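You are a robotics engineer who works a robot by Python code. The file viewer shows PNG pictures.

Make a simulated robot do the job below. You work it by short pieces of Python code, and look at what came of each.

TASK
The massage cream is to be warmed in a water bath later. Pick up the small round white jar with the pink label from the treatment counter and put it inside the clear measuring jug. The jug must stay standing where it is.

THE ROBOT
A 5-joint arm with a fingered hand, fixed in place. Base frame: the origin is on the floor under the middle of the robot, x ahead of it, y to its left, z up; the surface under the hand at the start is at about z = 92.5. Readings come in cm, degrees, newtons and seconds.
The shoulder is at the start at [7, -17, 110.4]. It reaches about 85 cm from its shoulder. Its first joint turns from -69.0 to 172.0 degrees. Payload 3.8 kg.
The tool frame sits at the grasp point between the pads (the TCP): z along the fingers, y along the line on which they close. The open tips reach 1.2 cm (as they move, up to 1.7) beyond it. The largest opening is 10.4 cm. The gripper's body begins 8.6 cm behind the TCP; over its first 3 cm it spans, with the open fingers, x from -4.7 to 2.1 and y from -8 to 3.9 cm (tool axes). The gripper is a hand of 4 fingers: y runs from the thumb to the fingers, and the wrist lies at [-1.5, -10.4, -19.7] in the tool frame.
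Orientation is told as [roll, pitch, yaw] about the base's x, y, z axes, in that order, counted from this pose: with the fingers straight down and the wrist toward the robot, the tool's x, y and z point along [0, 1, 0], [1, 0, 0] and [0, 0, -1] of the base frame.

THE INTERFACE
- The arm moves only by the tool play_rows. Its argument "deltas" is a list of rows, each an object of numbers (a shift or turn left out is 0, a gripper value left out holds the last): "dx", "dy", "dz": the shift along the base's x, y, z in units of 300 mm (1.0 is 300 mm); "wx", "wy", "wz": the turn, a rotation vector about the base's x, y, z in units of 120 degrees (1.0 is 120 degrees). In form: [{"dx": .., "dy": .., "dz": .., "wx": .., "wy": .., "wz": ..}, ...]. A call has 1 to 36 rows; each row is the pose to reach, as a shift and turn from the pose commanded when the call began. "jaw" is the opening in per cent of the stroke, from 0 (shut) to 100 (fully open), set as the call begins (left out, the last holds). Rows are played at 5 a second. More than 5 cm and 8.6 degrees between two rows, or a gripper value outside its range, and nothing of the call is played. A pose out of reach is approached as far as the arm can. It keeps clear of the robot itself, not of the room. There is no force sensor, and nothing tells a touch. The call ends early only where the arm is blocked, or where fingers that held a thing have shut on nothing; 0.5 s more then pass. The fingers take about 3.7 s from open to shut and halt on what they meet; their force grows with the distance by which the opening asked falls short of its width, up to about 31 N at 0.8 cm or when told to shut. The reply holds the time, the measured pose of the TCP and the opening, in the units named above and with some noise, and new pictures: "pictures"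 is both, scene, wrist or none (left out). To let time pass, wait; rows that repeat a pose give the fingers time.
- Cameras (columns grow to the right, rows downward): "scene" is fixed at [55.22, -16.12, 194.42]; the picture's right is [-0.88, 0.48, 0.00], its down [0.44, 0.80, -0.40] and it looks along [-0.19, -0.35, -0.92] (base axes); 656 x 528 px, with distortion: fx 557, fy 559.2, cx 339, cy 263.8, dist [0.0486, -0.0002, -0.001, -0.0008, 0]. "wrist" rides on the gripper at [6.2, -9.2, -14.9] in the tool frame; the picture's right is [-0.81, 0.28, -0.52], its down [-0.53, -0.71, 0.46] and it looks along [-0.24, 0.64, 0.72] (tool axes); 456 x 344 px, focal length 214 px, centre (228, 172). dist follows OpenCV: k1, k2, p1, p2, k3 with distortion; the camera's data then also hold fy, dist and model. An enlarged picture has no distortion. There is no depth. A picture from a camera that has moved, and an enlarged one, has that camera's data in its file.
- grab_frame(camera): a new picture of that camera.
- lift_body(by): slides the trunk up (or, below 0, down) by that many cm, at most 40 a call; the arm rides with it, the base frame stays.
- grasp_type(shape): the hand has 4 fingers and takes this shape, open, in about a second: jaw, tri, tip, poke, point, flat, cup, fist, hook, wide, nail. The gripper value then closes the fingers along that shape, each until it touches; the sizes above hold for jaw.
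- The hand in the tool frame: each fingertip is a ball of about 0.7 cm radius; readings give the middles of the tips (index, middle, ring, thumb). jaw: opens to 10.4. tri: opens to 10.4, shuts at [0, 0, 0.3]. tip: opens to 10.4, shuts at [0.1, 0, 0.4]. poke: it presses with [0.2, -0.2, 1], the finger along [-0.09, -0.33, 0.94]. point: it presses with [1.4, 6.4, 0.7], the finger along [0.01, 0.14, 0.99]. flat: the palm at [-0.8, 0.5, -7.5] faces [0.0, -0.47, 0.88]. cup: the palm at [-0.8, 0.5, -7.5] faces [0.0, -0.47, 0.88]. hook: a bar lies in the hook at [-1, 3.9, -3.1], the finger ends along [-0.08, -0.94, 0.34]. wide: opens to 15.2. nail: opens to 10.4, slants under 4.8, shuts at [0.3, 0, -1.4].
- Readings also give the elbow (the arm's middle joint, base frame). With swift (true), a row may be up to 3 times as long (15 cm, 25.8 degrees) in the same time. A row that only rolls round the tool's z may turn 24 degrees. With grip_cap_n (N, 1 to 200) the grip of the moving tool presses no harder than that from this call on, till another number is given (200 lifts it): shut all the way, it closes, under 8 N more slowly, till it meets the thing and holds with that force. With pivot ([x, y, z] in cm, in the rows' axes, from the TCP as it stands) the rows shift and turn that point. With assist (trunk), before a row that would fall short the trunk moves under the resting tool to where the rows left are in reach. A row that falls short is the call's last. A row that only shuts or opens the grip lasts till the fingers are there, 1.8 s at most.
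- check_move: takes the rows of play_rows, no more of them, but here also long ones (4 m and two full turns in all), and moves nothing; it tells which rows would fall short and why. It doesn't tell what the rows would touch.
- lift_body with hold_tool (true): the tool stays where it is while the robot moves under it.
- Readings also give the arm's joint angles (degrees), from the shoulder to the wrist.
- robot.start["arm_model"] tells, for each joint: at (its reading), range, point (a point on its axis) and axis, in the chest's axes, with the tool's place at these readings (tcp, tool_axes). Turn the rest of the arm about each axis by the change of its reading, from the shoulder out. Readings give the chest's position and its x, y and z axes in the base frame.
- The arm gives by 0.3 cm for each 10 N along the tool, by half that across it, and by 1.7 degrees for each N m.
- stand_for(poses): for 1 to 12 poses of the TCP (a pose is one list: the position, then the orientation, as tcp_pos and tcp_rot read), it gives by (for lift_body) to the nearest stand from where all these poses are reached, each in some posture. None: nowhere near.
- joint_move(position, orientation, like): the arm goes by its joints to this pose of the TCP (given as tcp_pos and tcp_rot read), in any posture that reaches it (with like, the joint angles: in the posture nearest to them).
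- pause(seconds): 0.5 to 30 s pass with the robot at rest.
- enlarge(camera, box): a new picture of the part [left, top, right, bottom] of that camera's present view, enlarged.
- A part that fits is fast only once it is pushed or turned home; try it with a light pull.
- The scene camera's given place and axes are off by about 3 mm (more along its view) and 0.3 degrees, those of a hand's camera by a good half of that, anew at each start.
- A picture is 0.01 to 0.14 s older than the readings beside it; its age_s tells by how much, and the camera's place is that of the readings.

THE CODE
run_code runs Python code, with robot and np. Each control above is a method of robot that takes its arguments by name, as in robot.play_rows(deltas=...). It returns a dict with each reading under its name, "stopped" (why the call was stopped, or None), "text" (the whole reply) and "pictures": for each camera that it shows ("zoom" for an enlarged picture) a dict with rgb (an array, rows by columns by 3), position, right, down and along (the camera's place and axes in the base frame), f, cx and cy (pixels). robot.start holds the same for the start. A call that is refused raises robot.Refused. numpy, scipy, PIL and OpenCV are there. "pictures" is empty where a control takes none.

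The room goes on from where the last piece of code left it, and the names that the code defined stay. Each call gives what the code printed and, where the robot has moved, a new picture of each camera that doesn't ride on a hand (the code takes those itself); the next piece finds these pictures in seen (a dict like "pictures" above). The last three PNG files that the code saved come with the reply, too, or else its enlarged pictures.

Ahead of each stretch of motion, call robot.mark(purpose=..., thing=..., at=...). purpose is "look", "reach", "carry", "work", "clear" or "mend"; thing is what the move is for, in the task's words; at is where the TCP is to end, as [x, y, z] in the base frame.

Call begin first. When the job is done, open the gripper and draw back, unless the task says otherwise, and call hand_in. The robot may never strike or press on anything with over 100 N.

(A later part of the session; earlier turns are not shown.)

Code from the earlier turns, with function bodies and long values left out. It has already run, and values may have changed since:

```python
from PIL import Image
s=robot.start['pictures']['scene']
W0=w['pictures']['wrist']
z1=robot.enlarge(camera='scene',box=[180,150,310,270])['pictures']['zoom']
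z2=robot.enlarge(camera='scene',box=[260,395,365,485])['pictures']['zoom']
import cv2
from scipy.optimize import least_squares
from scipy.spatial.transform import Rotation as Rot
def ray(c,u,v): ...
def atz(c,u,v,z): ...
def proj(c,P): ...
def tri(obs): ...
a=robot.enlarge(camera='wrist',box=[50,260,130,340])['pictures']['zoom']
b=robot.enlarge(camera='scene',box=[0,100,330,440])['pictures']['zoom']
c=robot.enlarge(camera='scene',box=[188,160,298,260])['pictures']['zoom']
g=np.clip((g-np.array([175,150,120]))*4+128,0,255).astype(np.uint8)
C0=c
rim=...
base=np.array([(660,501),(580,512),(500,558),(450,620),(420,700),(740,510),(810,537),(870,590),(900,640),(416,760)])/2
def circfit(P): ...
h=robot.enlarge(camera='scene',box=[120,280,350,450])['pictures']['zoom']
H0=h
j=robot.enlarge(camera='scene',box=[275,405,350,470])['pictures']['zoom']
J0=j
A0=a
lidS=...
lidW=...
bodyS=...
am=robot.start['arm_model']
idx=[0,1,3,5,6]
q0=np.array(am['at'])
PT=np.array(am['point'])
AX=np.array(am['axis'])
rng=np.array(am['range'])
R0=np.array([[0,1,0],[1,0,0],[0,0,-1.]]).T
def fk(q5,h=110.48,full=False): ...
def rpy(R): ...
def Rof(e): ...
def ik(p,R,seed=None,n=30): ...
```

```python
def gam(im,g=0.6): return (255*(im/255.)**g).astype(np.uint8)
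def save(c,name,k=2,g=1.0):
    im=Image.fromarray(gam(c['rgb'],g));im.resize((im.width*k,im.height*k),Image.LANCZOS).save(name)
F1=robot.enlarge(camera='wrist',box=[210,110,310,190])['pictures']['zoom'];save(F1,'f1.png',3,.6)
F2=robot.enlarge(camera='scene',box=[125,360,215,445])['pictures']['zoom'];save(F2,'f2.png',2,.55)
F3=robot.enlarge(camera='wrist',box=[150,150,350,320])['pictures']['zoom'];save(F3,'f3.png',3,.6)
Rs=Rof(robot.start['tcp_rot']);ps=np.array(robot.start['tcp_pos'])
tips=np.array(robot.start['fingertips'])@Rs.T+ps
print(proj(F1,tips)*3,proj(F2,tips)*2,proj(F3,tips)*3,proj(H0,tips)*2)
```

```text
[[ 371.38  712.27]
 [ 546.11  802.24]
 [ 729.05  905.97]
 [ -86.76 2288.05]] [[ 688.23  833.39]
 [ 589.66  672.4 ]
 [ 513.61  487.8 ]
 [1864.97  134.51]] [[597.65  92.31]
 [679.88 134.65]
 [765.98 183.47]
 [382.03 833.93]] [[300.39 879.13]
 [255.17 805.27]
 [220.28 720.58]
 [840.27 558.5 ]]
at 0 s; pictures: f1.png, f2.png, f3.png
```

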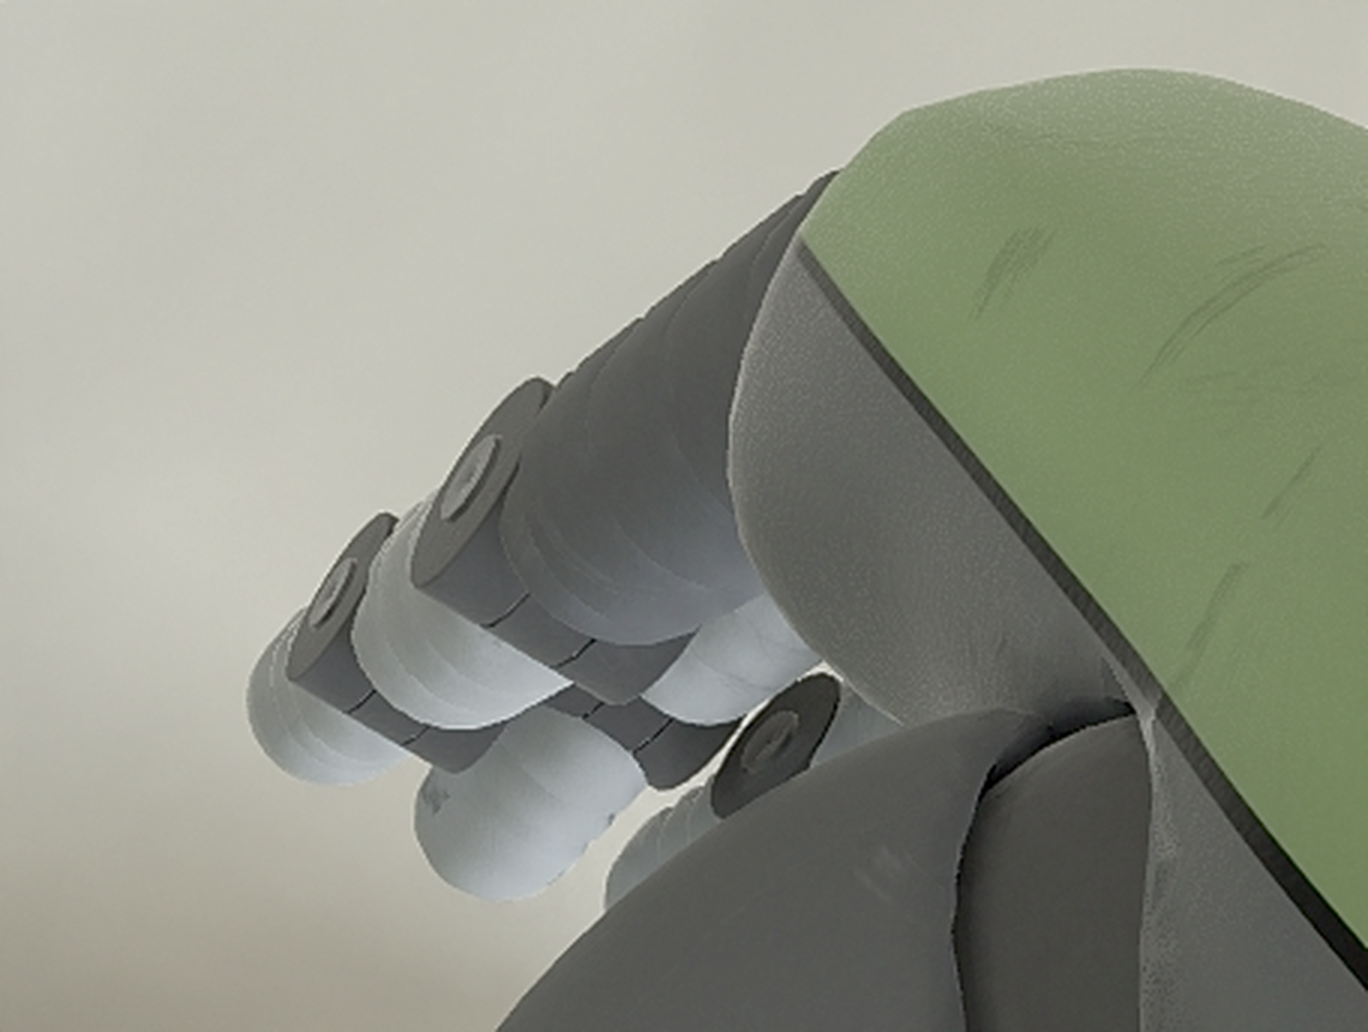

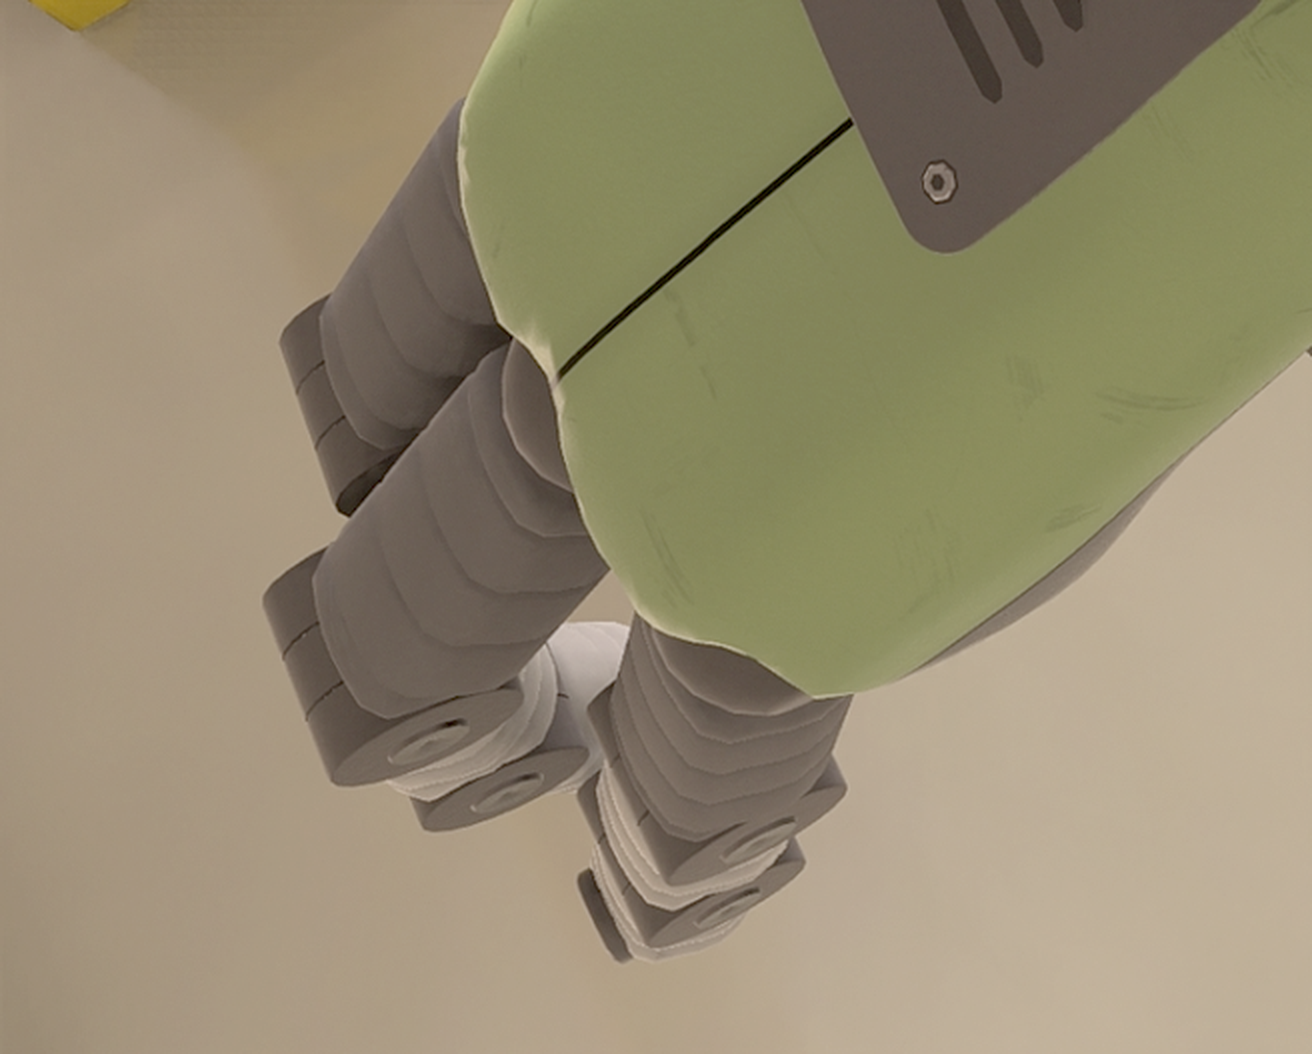

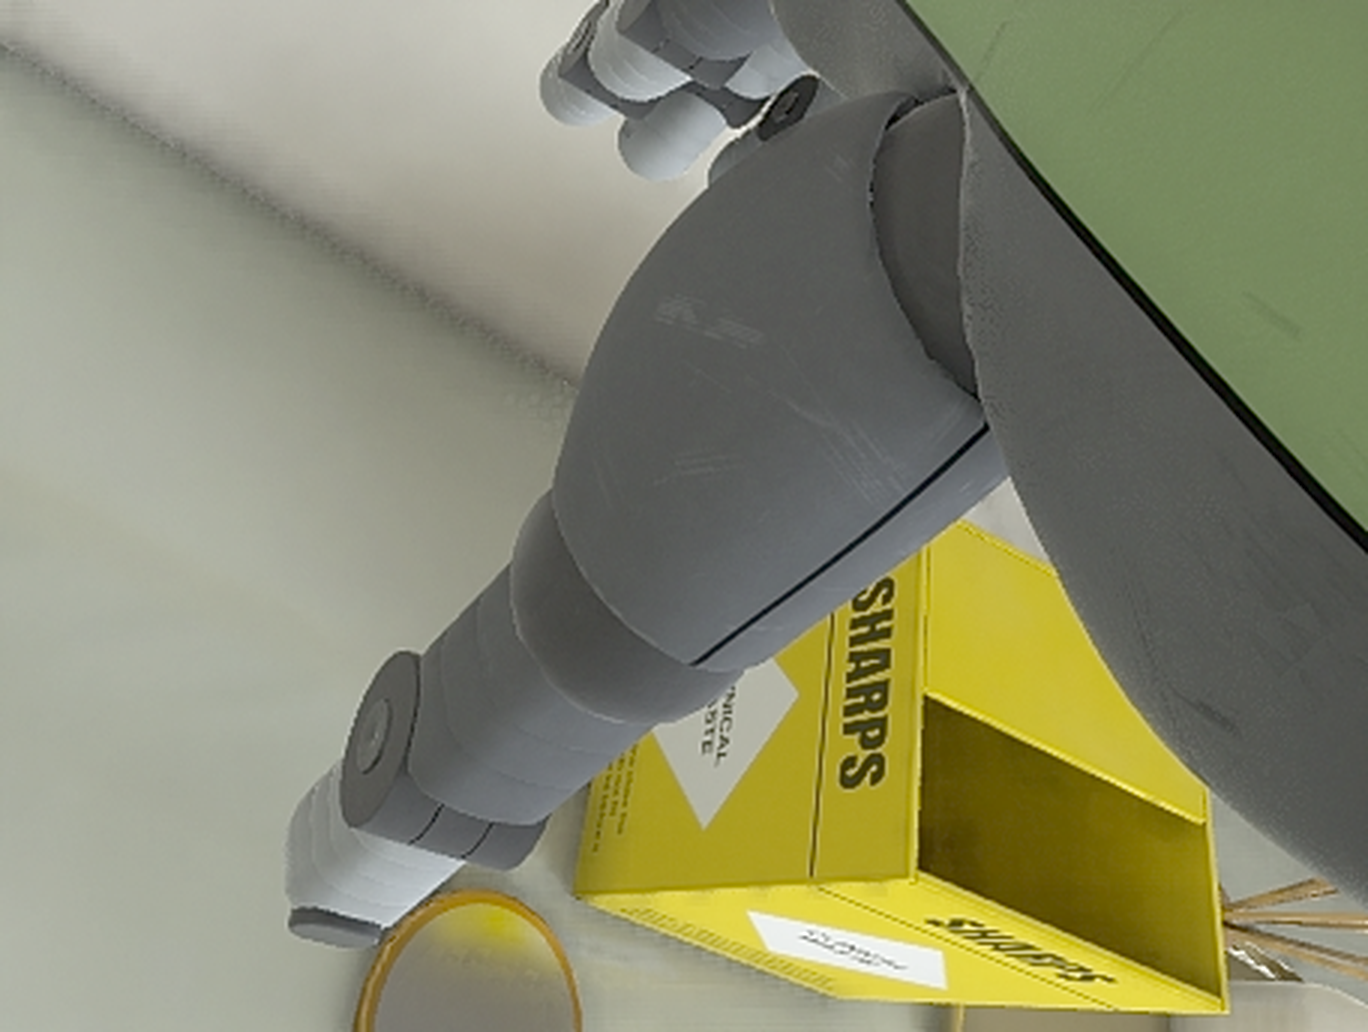

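```python
def totool(P,p=ps,R=Rs): return (np.array(P)-p)@R
for n,o in dict(iPIP=[(F1,470/3,478/3),(F2,758/2,842/2)],iDIP=[(F1,332/3,593/3),(F2,727/2,908/2)],tIP=[(F3,372/3,735/3),(H0,825/2,607/2)],itip=[(F1,335/3,698/3),(F2,680/2,870/2)],mtip=[(F1,505/3,808/3),(F2,580/2,710/2)],tnail=[(F3,335/3,932/3),(H0,880/2,548/2)]).items():
    P,e=tri(o);print(n,totool(P),e)
def aty(c,u,v,xt):
    d=ray(c,u,v)@Rs;p=totool(c['position']);return p+d*(xt-p[0])/d[0]
print('mPIP',aty(F2,428/2,741/2,-0.15),'mDIP',aty(F2,506/2,793/2,-0.2))
for pitch in (0,-5,-10,-15):
    for yaw in (-50,-45,-40,-35,-30,-25,-20,-15,-10,-5,0,5):
        x,e=ik(np.array([53.85,-27.85,99.7]),Rof([0,pitch,yaw]),seed=np.array([60,17,90,-110,15,110.]))
        print(pitch,yaw,x,round(e,3))
```

```text
iPIP [ 1.84  4.62 -3.24] [np.float64(0.005152165461301968), np.float64(0.005152165461312972)]
iDIP [ 1.63  5.51 -0.79] [np.float64(0.00952375139590033), np.float64(0.009523751395908825)]
tIP [ 0.94 -5.26 -0.77] [np.float64(0.04779619158132385), np.float64(0.0477961915813027)]
itip [0.8  6.03 0.66] [np.float64(0.0194878679792854), np.float64(0.019487867979274348)]
mtip [-1.02  6.34  0.93] [np.float64(0.021856572301824497), np.float64(0.02185657230181795)]
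tnail [-0.07 -6.75  0.99] [np.float64(0.10049173028109733), np.float64(0.10049173028108507)]
mPIP [-0.15  6.66 -3.5 ] mDIP [-0.2   6.84 -0.71]
0 -50 [  28.36   19.16  114.17 -115.     43.1   126.43] 3.214
0 -45 [  29.08   18.82  115.12 -115.     38.6   125.55] 2.462
0 -40 [  29.79   18.4   115.88 -115.     34.15  124.78] 1.684
0 -35 [  30.48   17.91  116.48 -115.     29.74  124.1 ] 0.884
0 -30 [  31.13   17.35  116.93 -115.     25.37  123.53] 0.066
0 -25 [ 13.64  15.69 105.88 -85.9   25.92 139.26] 0.0
0 -20 [  9.13  13.7   91.94 -66.39  22.19 148.88] 0.172
0 -15 [  8.87  13.26  92.11 -65.35  17.97 148.88] 1.055
0 -10 [  8.71  12.79  92.21 -64.54  13.71 148.88] 1.955
0 -5 [  8.66  12.27  92.25 -64.01   9.4  148.88] 2.869
0 0 [  8.72  11.73  92.23 -63.75   5.03 148.88] 3.79
0 5 [  8.92  11.15  92.12 -63.79   0.57 148.88] 4.713
-5 -50 [  28.59   20.41  118.19 -115.     42.49  124.12] 4.07
-5 -45 [  29.44   20.01  119.15 -115.     38.09  123.16] 3.22
-5 -40 [  30.28   19.52  119.92 -115.     33.75  122.31] 2.342
-5 -35 [  31.07   18.94  120.53 -115.     29.48  121.58] 1.442
-5 -30 [  31.81   18.3   120.98 -115.     25.25  120.96] 0.522
-5 -25 [ 18.42  17.5  116.88 -96.97  25.25 130.59] 0.0
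-5 -20 [  7.81  15.56 102.97 -71.51  23.41 143.26] 0.0
-5 -15 [  5.86  14.    93.85 -59.32  19.21 148.88] 0.562
-5 -10 [  5.57  13.52  93.99 -58.22  15.19 148.88] 1.574
-5 -5 [  5.38  13.01  94.08 -57.42  11.13 148.88] 2.603
-5 0 [  5.32  12.46  94.13 -56.93   7.01 148.88] 3.644
-5 5 [  5.39  11.87  94.12 -56.8    2.8  148.88] 4.692
-10 -50 [  29.21   21.72  121.96 -115.     41.65  121.64] 4.889
-10 -45 [  30.23   21.25  122.88 -115.     37.36  120.6 ] 3.944
-10 -40 [  31.2    20.67  123.62 -115.     33.15  119.69] 2.971
-10 -35 [  32.12   20.    124.19 -115.     29.01  118.9 ] 1.975
-10 -30 [  32.96   19.26  124.62 -115.     24.95  118.24] 0.96
-10 -25 [  28.91   18.61  124.57 -110.07   22.48  120.61] 0.0
-10 -20 [  9.14  17.72 114.11 -79.35  24.28 136.1 ] 0.0
-10 -15 [  3.12  14.77  94.89 -52.95  20.36 148.88] 0.011
-10 -10 [  2.69  14.32  95.   -51.5   16.63 148.88] 1.125
-10 -5 [  2.37  13.84  95.1  -50.35  12.87 148.88] 2.26
-10 0 [  2.16  13.31  95.19 -49.54   9.06 148.88] 3.413
-10 5 [  2.07  12.74  95.25 -49.11   5.18 148.88] 4.577
-15 -50 [  30.28   23.08  125.44 -115.     40.55  118.96] 5.665
-15 -45 [  31.47   22.5   126.29 -115.     36.37  117.86] 4.63
-15 -40 [  32.6    21.82  126.96 -115.     32.3   116.89] 3.567
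-15 -35 [  33.64   21.05  127.46 -115.     28.32  116.06] 2.481
-15 -30 [  34.6    20.21  127.83 -115.     24.42  115.36] 1.377
-15 -25 [  35.45   19.31  128.08 -115.     20.6   114.79] 0.258
-15 -20 [ 12.15  19.57 122.38 -85.92  24.57 129.63] 0.0
-15 -15 [  2.15  17.57 108.2  -60.68  22.53 141.47] 0.0
-15 -10 [  0.15  15.15  95.29 -44.49  17.94 148.88] 0.609
-15 -5 [ -0.3   14.71  95.34 -42.94  14.53 148.88] 1.841
-15 0 [ -0.67  14.25  95.41 -41.72  11.11 148.88] 3.094
-15 5 [ -0.93  13.74  95.49 -40.88   7.64 148.88] 4.364
at 0 s; pictures: none, as the robot has not moved
```

```python
def solve(p,pitch,h,roll=0,seed=(60,17,90,-100,15,-25)):
    def f(x):
        pp,RR=fk(x[:5],h);return np.r_[pp-p,20*Rot.from_matrix(RR@Rof([roll,pitch,x[5]]).T).as_rotvec()]
    r=least_squares(f,np.array(seed,float));return r.x,np.linalg.norm(r.fun)
for d in range(20,-36,-4):
    print(d,[solve(np.array([53.85,-27.85,110+d]),pt,110) for pt in (0,-5)])
for h in (122,126,130):
    for z in (100,108,116,120): print(h,z,solve(np.array([47.1,-71.3,z]),-6,h,seed=(58,55,52,-95,46,-90)))
print(robot.stand_for(poses=[[53.85,-27.85,99.7,0,-4,-27],[47.1,-71.3,100.2,0,-6,-88]]))
```

```text
20 [(array([ 105.85,   13.43,   68.58, -137.18,   -6.03,   -8.11]), np.float64(1.129491676200693e-09)), (array([ 103.33,   13.62,   75.56, -136.63,   -4.63,   -9.81]), np.float64(6.477443518078717e-11))]
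16 [(array([  98.1 ,   14.14,   78.98, -139.89,   -3.26,  -11.4 ]), np.float64(2.584593434489065e-12)), (array([  95.91,   14.33,   85.11, -138.87,   -2.16,  -12.64]), np.float64(2.502159658040957e-13))]
12 [(array([  90.84,   14.82,   87.58, -141.41,   -0.34,  -14.55]), np.float64(9.12435928764685e-14)), (array([  88.81,   15.01,   93.18, -140.04,    0.48,  -15.36]), np.float64(1.8374867970425737e-13))]
8 [(array([  83.83,   15.46,   94.84, -141.93,    2.75,  -17.57]), np.float64(2.7124642819733312e-08)), (array([  81.84,   15.65,  100.08, -140.28,    3.3 ,  -17.95]), np.float64(1.827449500868047e-14))]
4 [(array([  76.92,   16.02,  100.98, -141.55,    5.98,  -20.4 ]), np.float64(4.337547681263748e-09)), (array([  74.92,   16.23,  105.94, -139.61,    6.26,  -20.35]), np.float64(2.410349589406419e-08))]
0 [(array([  70.06,   16.5 ,  106.1 , -140.29,    9.28,  -22.99]), np.float64(8.368767901174307e-10)), (array([  67.97,   16.73,  110.84, -138.05,    9.3 ,  -22.5 ]), np.float64(5.989278086638619e-09))]
-4 [(array([  63.23,   16.88,  110.25, -138.15,   12.58,  -25.26]), np.float64(1.1407969011924124e-10)), (array([  60.99,   17.14,  114.81, -135.57,   12.35,  -24.33]), np.float64(1.009571376560519e-09))]
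-8 [(array([  56.42,   17.16,  113.46, -135.12,   15.76,  -27.12]), np.float64(6.323253663939746e-12)), (array([  54.  ,   17.46,  117.85, -132.16,   15.3 ,  -25.76]), np.float64(8.904115982547524e-11))]
-12 [(array([  49.69,   17.34,  115.73, -131.22,   18.71,  -28.52]), np.float64(2.4065503692767655e-12)), (array([  47.06,   17.7 ,  119.94, -127.82,   18.05,  -26.75]), np.float64(1.4464650829243515e-12))]
-16 [(array([  43.12,   17.42,  117.06, -126.46,   21.31,  -29.41]), np.float64(2.2516144824890178e-10)), (array([  40.26,   17.85,  121.09, -122.6 ,   20.48,  -27.26]), np.float64(3.7188325314738006e-10))]
-20 [(array([  36.81,   17.41,  117.45, -120.91,   23.47,  -29.76]), np.float64(8.222089329322935e-09)), (array([  33.72,   17.91,  121.27, -116.56,   22.49,  -27.27]), np.float64(1.039715027699272e-14))]
-24 [(array([  30.87,   17.29,  116.9 , -114.65,   25.1 ,  -29.58]), np.float64(1.408717762567243e-14)), (array([  27.59,   17.87,  120.48, -109.81,   24.  ,  -26.79]), np.float64(6.376489507332323e-14))]
-28 [(array([  25.45,   17.06,  115.41, -107.8 ,   26.14,  -28.91]), np.float64(2.7659891873828334e-13)), (array([  22.02,   17.71,  118.73, -102.51,   24.94,  -25.88]), np.float64(1.5752037655268315e-12))]
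-32 [(array([  20.65,   16.72,  112.99, -100.5 ,   26.59,  -27.83]), np.float64(5.014863728249649e-12)), (array([ 17.14,  17.39, 116.03, -94.79,  25.29, -24.62]), np.float64(5.66000403958649e-11))]
122 100 (array([ 44.96,  54.16,  57.64, -90.51,  57.27, -93.07]), np.float64(2.503005374006955e-12))
122 108 (array([ 53.73,  56.25,  60.48, -95.46,  46.17, -87.66]), np.float64(4.660900140544004e-14))
122 116 (array([ 66.16,  56.87,  59.68, -97.13,  29.77, -77.19]), np.float64(1.270983986855729e-09))
122 120 (array([ 74.41,  56.43,  57.03, -96.9 ,  19.18, -69.7 ]), np.float64(2.5991144781733015e-13))
126 100 (array([ 41.53,  52.79,  55.26, -86.58,  60.95, -93.91]), np.float64(2.0759093567349127e-09))
126 108 (array([ 48.98,  55.35,  59.41, -93.43,  52.35, -90.98]), np.float64(4.6370178904972895e-14))
126 116 (array([ 59.38,  56.79,  60.66, -96.66,  38.68, -83.09]), np.float64(1.0086394463444996e-12))
126 120 (array([ 66.16,  56.87,  59.68, -97.13,  29.77, -77.19]), np.float64(1.270983986855729e-09))
130 100 (array([ 38.62,  51.28,  52.28, -81.55,  63.36, -93.46]), np.float64(1.0003255420284621e-13))
130 108 (array([ 44.96,  54.16,  57.64, -90.51,  57.27, -93.07]), np.float64(2.503005374006955e-12))
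130 116 (array([ 53.73,  56.25,  60.48, -95.46,  46.17, -87.66]), np.float64(4.660900140544004e-14))
130 120 (array([ 59.38,  56.79,  60.66, -96.66,  38.68, -83.09]), np.float64(1.0086394463444996e-12))
{'stopped': None, 'text': 'by: None', 'by': None, 'pictures': {}}
at 0 s; pictures: scene
```

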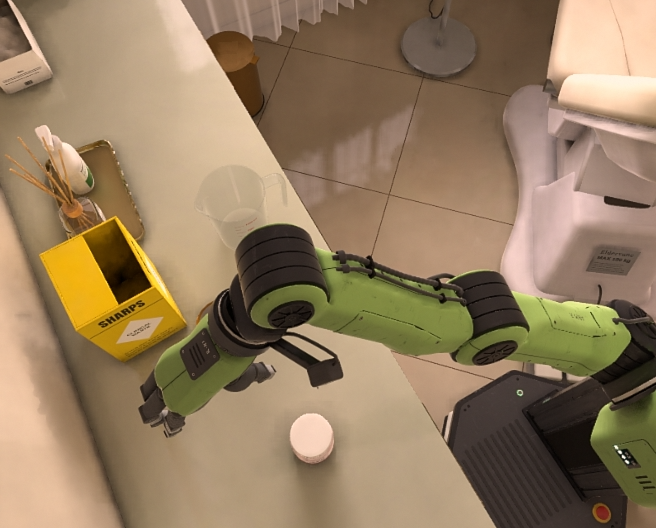

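```python
robot.mark(purpose='reach',thing='small round white jar with the pink label',at=[53.85,-27.85,99.7])
r1=robot.grasp_type(shape='tip');print(r1['text'])
H1=robot.enlarge(camera='scene',box=[120,280,350,450])['pictures']['zoom'];save(H1,'h1.png',2,.6)
W1=robot.enlarge(camera='wrist',box=[140,100,400,320])['pictures']['zoom'];save(W1,'w1.png',3,.6)
r2=robot.lift_body(by=18);print(r2['text'])
W2=robot.grab_frame(camera='wrist')['pictures']['wrist'];save(W2,'w2.png',3,.8)
```

```text
time: 0.9
tcp_pos: [61.32, -32.53, 131.88]
tcp_rot: [0.0, 0.1, -0.1]
grip_width: 10.34
shape: tip
fingertips: [[-0.02, 5.87, 0.3], [-0.94, -0.37, -4.2], [-2.48, -0.71, -4.96], [0.04, -5.9, 0.15]]
joint angles: [127.0, 15.8, 0.0, 13.2, 0.0, -103.2, -15.8]
elbow: [31.4, -26.25, 132.21]
trunk travel left (down, up): [-55.6, 38.4]
chest position: [0.03, 0.02, 110.48]
chest axes: [[1.0, 0.0, 0.0], [0.0, 1.0, 0.0002], [0.0, -0.0002, 1.0]]
time: 3.5
tcp_pos: [61.45, -32.43, 149.68]
tcp_rot: [0.0, 0.2, -0.1]
grip_width: 10.43
shape: tip
fingertips: [[-0.01, 5.75, 0.17], [-0.87, -0.44, -4.74], [-2.48, -0.69, -5.47], [0.04, -6.06, 0.14]]
joint angles: [126.9, 15.8, 0.0, 13.1, 0.0, -103.0, -15.8]
elbow: [31.56, -26.28, 150.45]
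trunk travel left (down, up): [-73.6, 20.4]
chest position: [0.06, -0.04, 128.38]
chest axes: [[1.0, 0.0, -0.0002], [0.0, 1.0, 0.0003], [0.0002, -0.0003, 1.0]]
at 3 s; pictures: scene, h1.png, w1.png, w2.png
```

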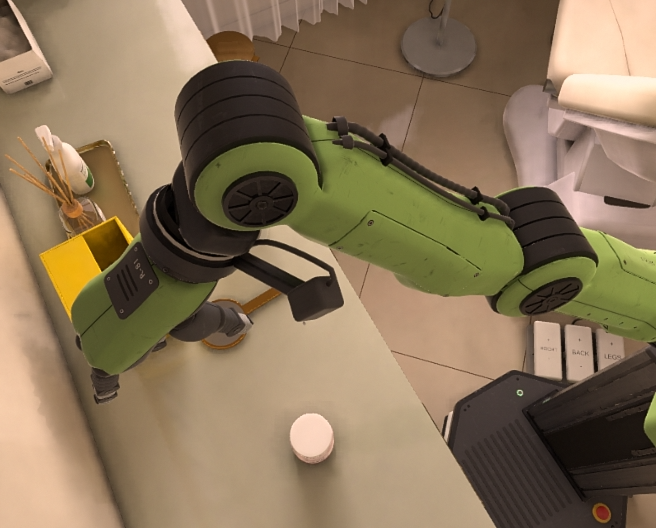

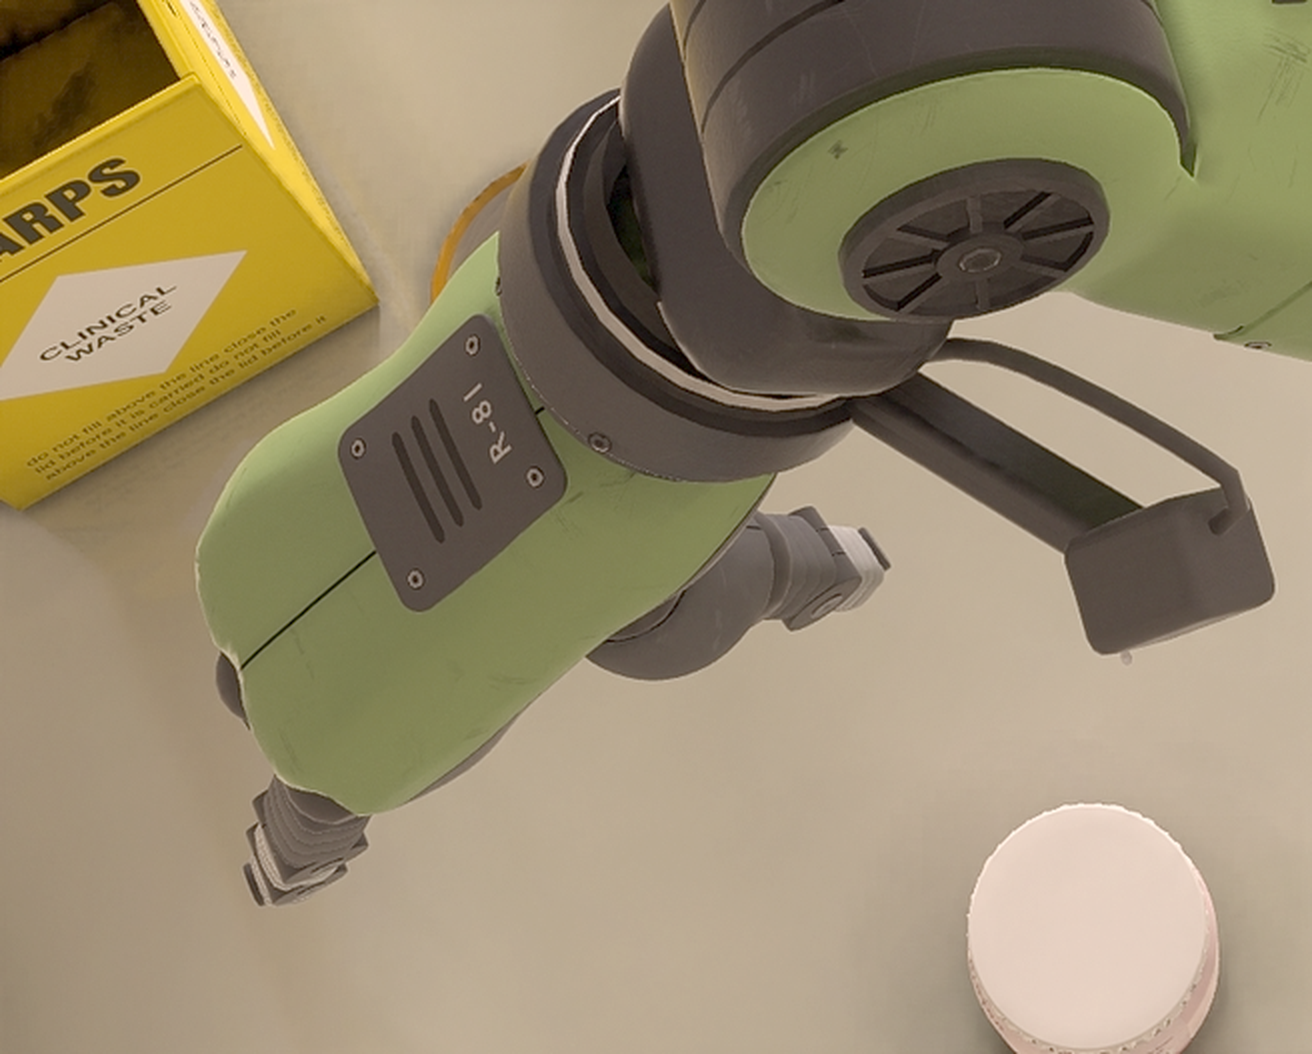

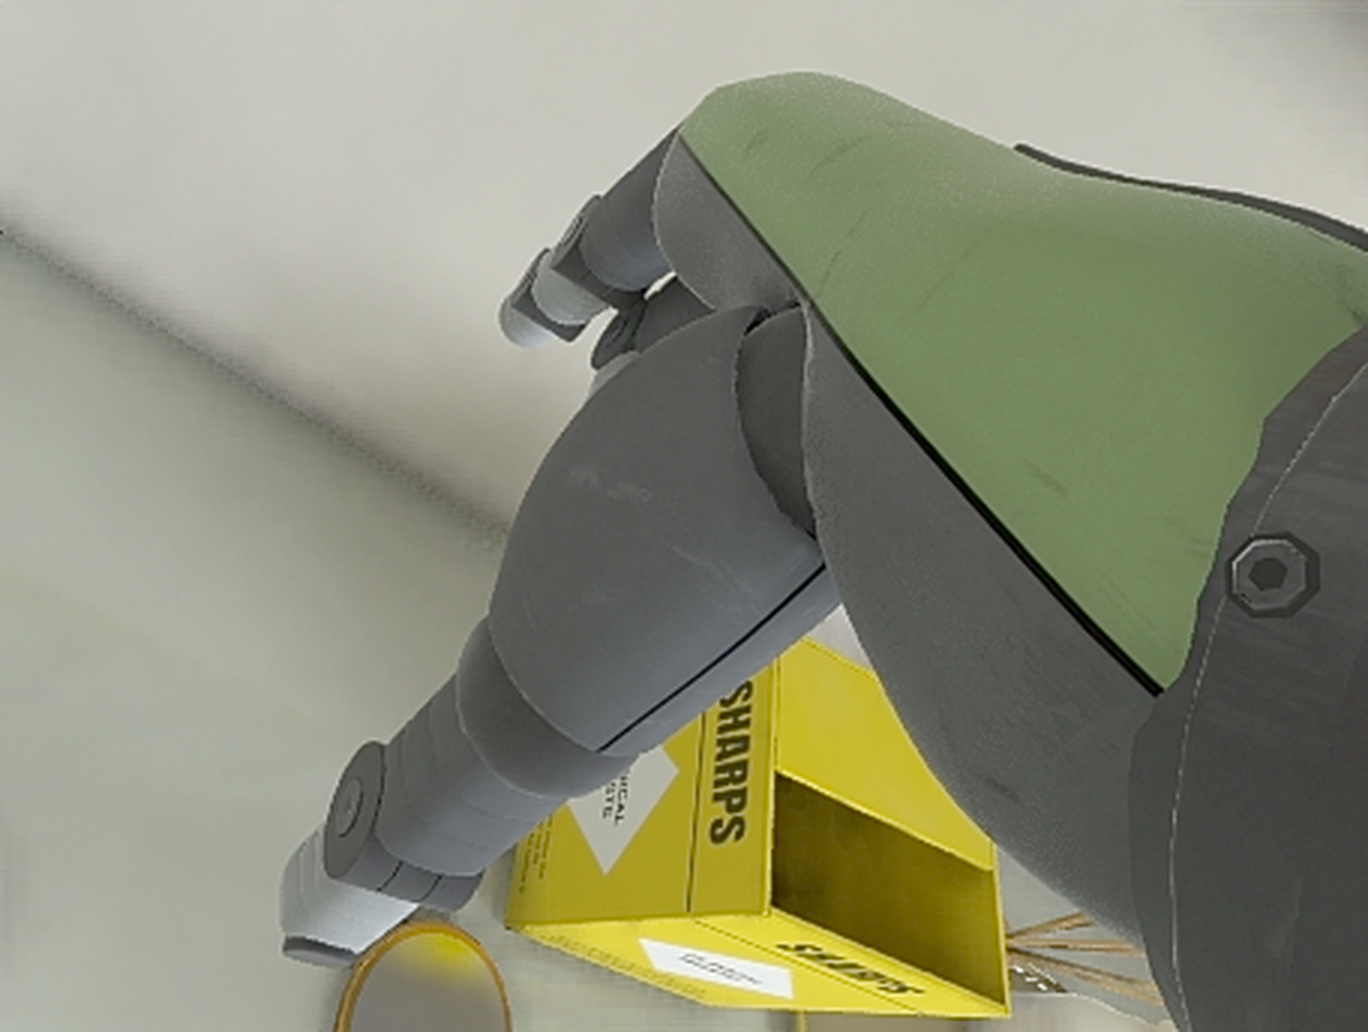

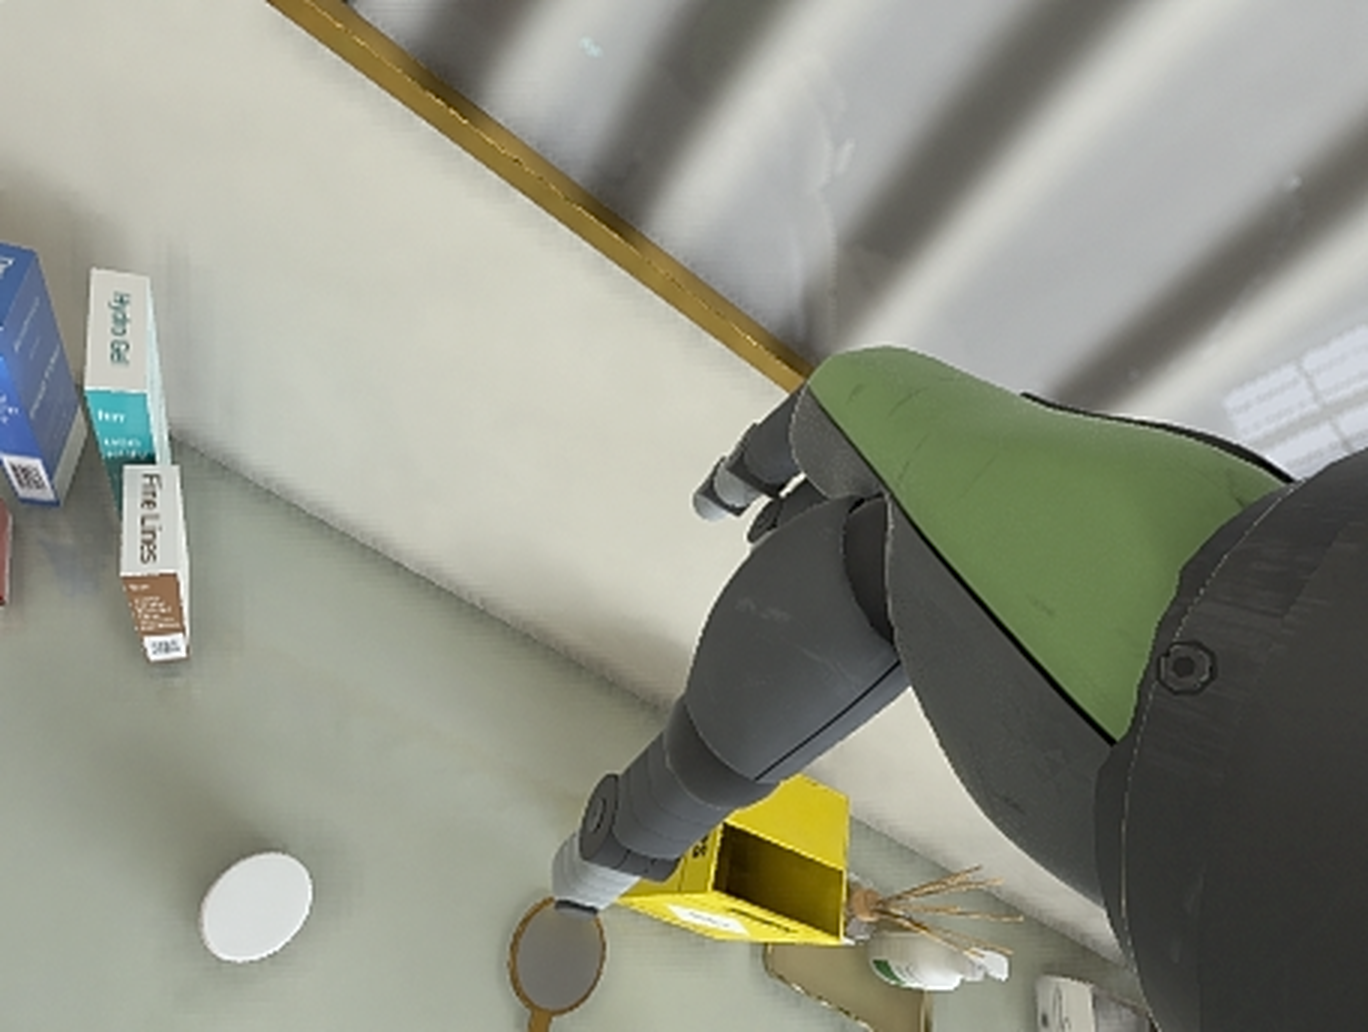

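```python
def q5(r): return np.array(r['joint angles'])[idx]
def hh(r): return r['chest position'][2]
def solve_w(p,q4,h,seed,roll=0):
    def f(x):
        q=np.r_[x[:3],q4,x[3]];pp,RR=fk(q,h);return np.r_[pp-p,0.3*(rpy(RR)[0]-roll)]
    r=least_squares(f,np.array(seed)[[0,1,2,4]]);return np.r_[r.x[:3],q4,r.x[3]],np.linalg.norm(r.fun)
def mkrows(poses,p0,Rc):
    rows=[];lp,lR=p0,Rc;mx=[0,0]
    for p,R in poses:
        d=(np.array(p)-p0)/30;w=np.degrees(Rot.from_matrix(R@Rc.T).as_rotvec())/120
        rows.append(dict(zip(('dx','dy','dz','wx','wy','wz'),map(float,np.r_[d,w]))))
        mx=[max(mx[0],np.linalg.norm(p-lp)),max(mx[1],np.degrees(Rot.from_matrix(R@lR.T).magnitude()))];lp,lR=p,R
    print('max step',mx);return rows
def ease(n): t=np.arange(1,n+1)/n;return t*t*(3-2*t)
H=128.45
cp=np.array(r2['tcp_pos']);cR=Rof([0,0,0])
print(fk(q5(r2),hh(r2))[0],cp)
pre=np.array([53.85,-27.85,105.5])
xe,_=solve(pre,-6,H,seed=(30,17,120,-110,24,-27));print(xe)
q=q5(r2);poses=[]
for t in ease(20):
    p=cp+(pre-cp)*t+np.array([3.0,0,0])*np.sin(np.pi*t)
    q,e=solve_w(p,-103+(xe[3]+103)*min(1,t*2),H,q+[0,0,3,0,0]);R=fk(q,H)[1];poses.append((p,R));print(p,rpy(R),q,round(e,3))
rows=mkrows(poses,cp,cR)
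print(robot.check_move(deltas=rows)['text'])
```

```text
[ 61.42 -32.39 149.83] [ 61.45 -32.43 149.68]
[  28.47   18.02  121.47 -110.64   23.52  -26.47]
[ 61.46 -32.4  149.36] [0.   0.85 0.22] [ 126.64   15.85   12.6  -103.11  -16.02] 0.0
[ 61.5  -32.3  148.44] [0.   2.4  0.79] [ 126.2    15.84   11.75 -103.43  -16.47] 0.0
[ 61.56 -32.15 147.  ] [0.   4.81 1.7 ] [ 125.42   15.8    10.56 -103.93  -17.2 ] 0.0
[ 61.62 -31.95 145.09] [0.   7.9  2.97] [ 124.24   15.73    9.21 -104.59  -18.25] 0.0
[ 61.68 -31.71 142.78] [-0.   11.54  4.67] [ 122.63   15.6     7.86 -105.39  -19.68] 0.0
[ 61.69 -31.44 140.14] [-0.   15.6   6.99] [ 120.59   15.39    6.63 -106.3   -21.69] 0.0
[ 61.63 -31.14 137.23] [ 0.   19.97 10.41] [ 118.15   15.07    5.52 -107.3   -24.72] 0.0
[ 61.46 -30.82 134.13] [ 0.   24.59 16.27] [ 115.42   14.55    4.46 -108.38  -30.04] 0.0
[ 61.14 -30.48 130.89] [ 0.   29.51 30.87] [ 112.76   13.45    2.73 -109.5   -43.55] 0.0
[ 60.65 -30.14 127.59] [ 1.98 33.16 45.37] [ 109.54   12.38    2.28 -110.64  -55.94] 0.76
[ 60.   -29.8  124.29] [ 4.6  36.13 27.37] [ 105.19   13.23    4.19 -110.64  -37.35] 1.693
[ 59.21 -29.46 121.05] [ -0.    49.13 -39.87] [ 105.8    17.75   -5.63 -110.64   23.22] 0.0
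[ 58.31 -29.14 117.95] [ -0.    51.89 -30.01] [ 102.23   16.95   -5.55 -110.64   13.87] 0.0
[ 57.37 -28.84 115.04] [ -0.    55.02 -23.89] [  98.99   16.33   -5.85 -110.64    8.15] 0.0
[ 56.45 -28.57 112.4 ] [  0.    58.01 -19.98] [  96.     15.83   -6.1  -110.64    4.54] 0.0
[ 55.6  -28.33 110.09] [  0.    60.62 -17.35] [  93.28   15.4    -6.14 -110.64    2.16] 0.0
[ 54.88 -28.13 108.18] [  0.    62.71 -15.52] [  90.94   15.04   -5.99 -110.64    0.54] 0.0
[ 54.33 -27.98 106.74] [  0.    64.22 -14.29] [  89.1    14.76   -5.73 -110.64   -0.52] 0.0
[ 53.97 -27.88 105.82] [  0.    65.15 -13.56] [  87.91   14.57   -5.49 -110.64   -1.13] 0.0
[ 53.85 -27.85 105.5 ] [  0.    65.46 -13.31] [  87.49   14.51   -5.39 -110.64   -1.34] 0.0
max step [np.float64(3.3832661131334376), np.float64(65.34396398883626)]
would fall short: row 10, 11, 12, 13, 14, 15, 16, 17, 18, 19, 20 (row 10: joint 3 at its end (1 is at the shoulder); short by 1.0 cm and 3.0 degrees; no clear posture reaches the last pose from here; with assist the robot looks for a place from which the rows are in reach)
fingertips at the last pose, as now bent (base frame): [[55.9, -28.4, 100.4], [57.5, -29.7, 108.1], [57.7, -31.4, 108.7], [51.1, -27.2, 111.1]]
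at 3 s; pictures: scene
```

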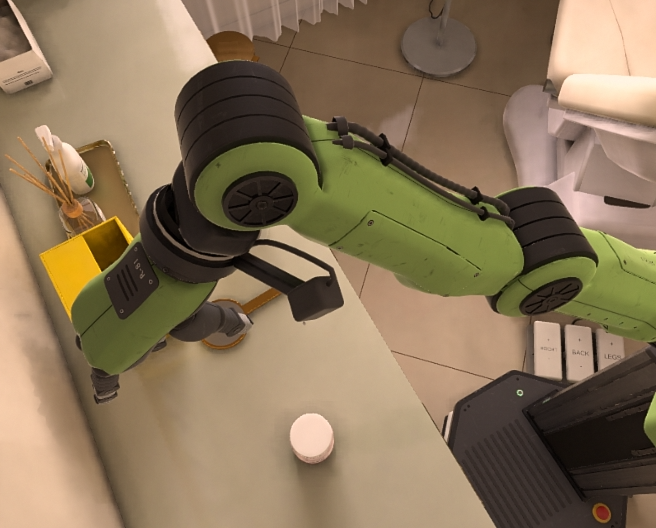

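```python
print('wall foot',[atz(s,*p,92.5) for p in [(0,200),(60,355),(122,525)]],[atz(W0,u/3,v/3,92.5) for u,v in [(180,330),(690,635)]])
print('sharps',[atz(s,*p,92.5) for p in [(123,361),(187,325)]], tri([(b,476/2,576/2),(W0,1017/3,949/3)]), tri([(b,357/2,362/2),(W0,1017/3,949/3)]))
qa=q5(r2);qb=xe[:5]
for t in np.linspace(0,1,11):
    q=qa+(qb-qa)*t;q[3]=qa[3]+(qb[3]-qa[3])*min(1,t*4);p,R=fk(q,H);print(p,rpy(R),q,p+R@[0,6.5,1])
```

```text
wall foot [array([  88.16, -101.12,   92.5 ]), array([ 87.62, -63.76,  92.5 ]), array([ 87.27, -31.42,  92.5 ])] [array([86.69,  3.44, 92.5 ]), array([ 86.99, -49.89,  92.5 ])]
sharps [array([ 78.04, -57.14,  92.5 ]), array([ 65.19, -57.88,  92.5 ])] (array([ 61.48, -50.75, 127.99]), [np.float64(1.8829281219218905), np.float64(1.882928121921897)]) (array([ 66.25, -72.96, 111.94]), [np.float64(0.03550069696373331), np.float64(0.03550069696372837)])
[ 61.42 -32.39 149.9 ] [-0.04 -0.   -0.01] [ 126.9   15.8   13.1 -103.   -15.8] [ 67.92 -32.39 148.9 ]
[ 63.66 -32.88 145.53] [ 0.48  2.3  -4.51] [ 117.06   16.02   23.94 -106.05  -11.87] [ 70.09 -33.38 144.27]
[ 65.12 -33.13 140.7 ] [ 0.48  4.46 -8.8 ] [ 107.21   16.24   34.77 -109.11   -7.94] [ 71.45 -34.1  139.2 ]
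[ 66.28 -33.29 135.78] [ -0.06   4.89 -12.95] [  97.37   16.47   45.61 -110.64   -4.  ] [ 72.5  -34.72 134.23]
[ 67.08 -33.34 130.9 ] [ -0.76   3.55 -16.66] [  87.53   16.69   56.45 -110.64   -0.07] [ 73.24 -35.2  129.5 ]
[ 67.   -33.11 125.97] [ -1.36   2.01 -19.76] [  77.69   16.91   67.28 -110.64    3.86] [ 73.07 -35.32 124.74]
[ 66.02 -32.59 121.14] [ -1.76   0.33 -22.22] [  67.84   17.13   78.12 -110.64    7.79] [ 72.02 -35.07 120.1 ]
[ 64.17 -31.78 116.54] [ -1.88  -1.41 -24.08] [  58.     17.36   88.96 -110.64   11.73] [ 70.11 -34.47 115.7 ]
[ 61.48 -30.7  112.32] [ -1.66  -3.1  -25.35] [  48.16   17.58   99.79 -110.64   15.66] [ 67.39 -33.53 111.67]
[ 58.02 -29.38 108.6 ] [ -1.05  -4.66 -26.12] [  38.32   17.8   110.63 -110.64   19.59] [ 63.9  -32.28 108.13]
[ 53.85 -27.85 105.5 ] [ -0.    -6.   -26.47] [  28.47   18.02  121.47 -110.64   23.52] [ 59.73 -30.78 105.18]
at 3 s; pictures: none, as the robot has not moved
```

```python
poses=[]
for t in ease(18):
    q=qa+(qb-qa)*t;q[3]=qa[3]+(qb[3]-qa[3])*min(1,t*2);poses.append(fk(q,H))
cp,cR=fk(qa,H)
rows=mkrows(poses,cp,cR)
ck=robot.check_move(deltas=rows);print(ck)
if 'would fall short' not in ck['text']:
    r3=robot.play_rows(deltas=rows,jaw=86,pictures='wrist');print(r3['text'])
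    cp,cR=poses[-1]
    W3=r3['pictures']['wrist'];save(W3,'w3.png',3,.8)
    H3=robot.enlarge(camera='scene',box=[230,350,430,510])['pictures']['zoom'];save(H3,'h3.png',2,.7)
```

```text
max step [np.float64(4.348229639141051), np.float64(2.93635208687764)]
{'stopped': None, 'text': 'every row is in reach\nfingertips at the last pose, as now bent (base frame): [[59.0, -30.5, 105.9], [52.6, -28.3, 110.1], [51.5, -29.6, 110.9], [48.4, -25.2, 104.7]]', 'every row is in reach': '', 'fingertips at the last pose, as now bent (base frame)': [[59.0, -30.5, 105.9], [52.6, -28.3, 110.1], [51.5, -29.6, 110.9], [48.4, -25.2, 104.7]], 'pictures': {}}
time: 7.3
tcp_pos: [53.76, -27.77, 105.69]
tcp_rot: [0.1, -6.1, -26.5]
grip_width: 8.78
shape: tip
fingertips: [[-0.03, 5.2, 0.43], [-0.87, -0.44, -4.74], [-2.5, -0.78, -5.65], [0.02, -5.28, 0.24]]
joint angles: [28.7, 18.1, 0.0, 121.6, 0.0, -110.9, 23.5]
elbow: [25.04, -27.65, 101.44]
joints allow a turn about the tool's z of: [0.0, 0.0]
trunk travel left (down, up): [-73.6, 20.4]
chest position: [0.03, -0.02, 128.38]
chest axes: [[1.0, 0.0, 0.0001], [0.0, 1.0, 0.0002], [-0.0001, -0.0002, 1.0]]
at 7 s; pictures: scene, w3.png, h3.png
```

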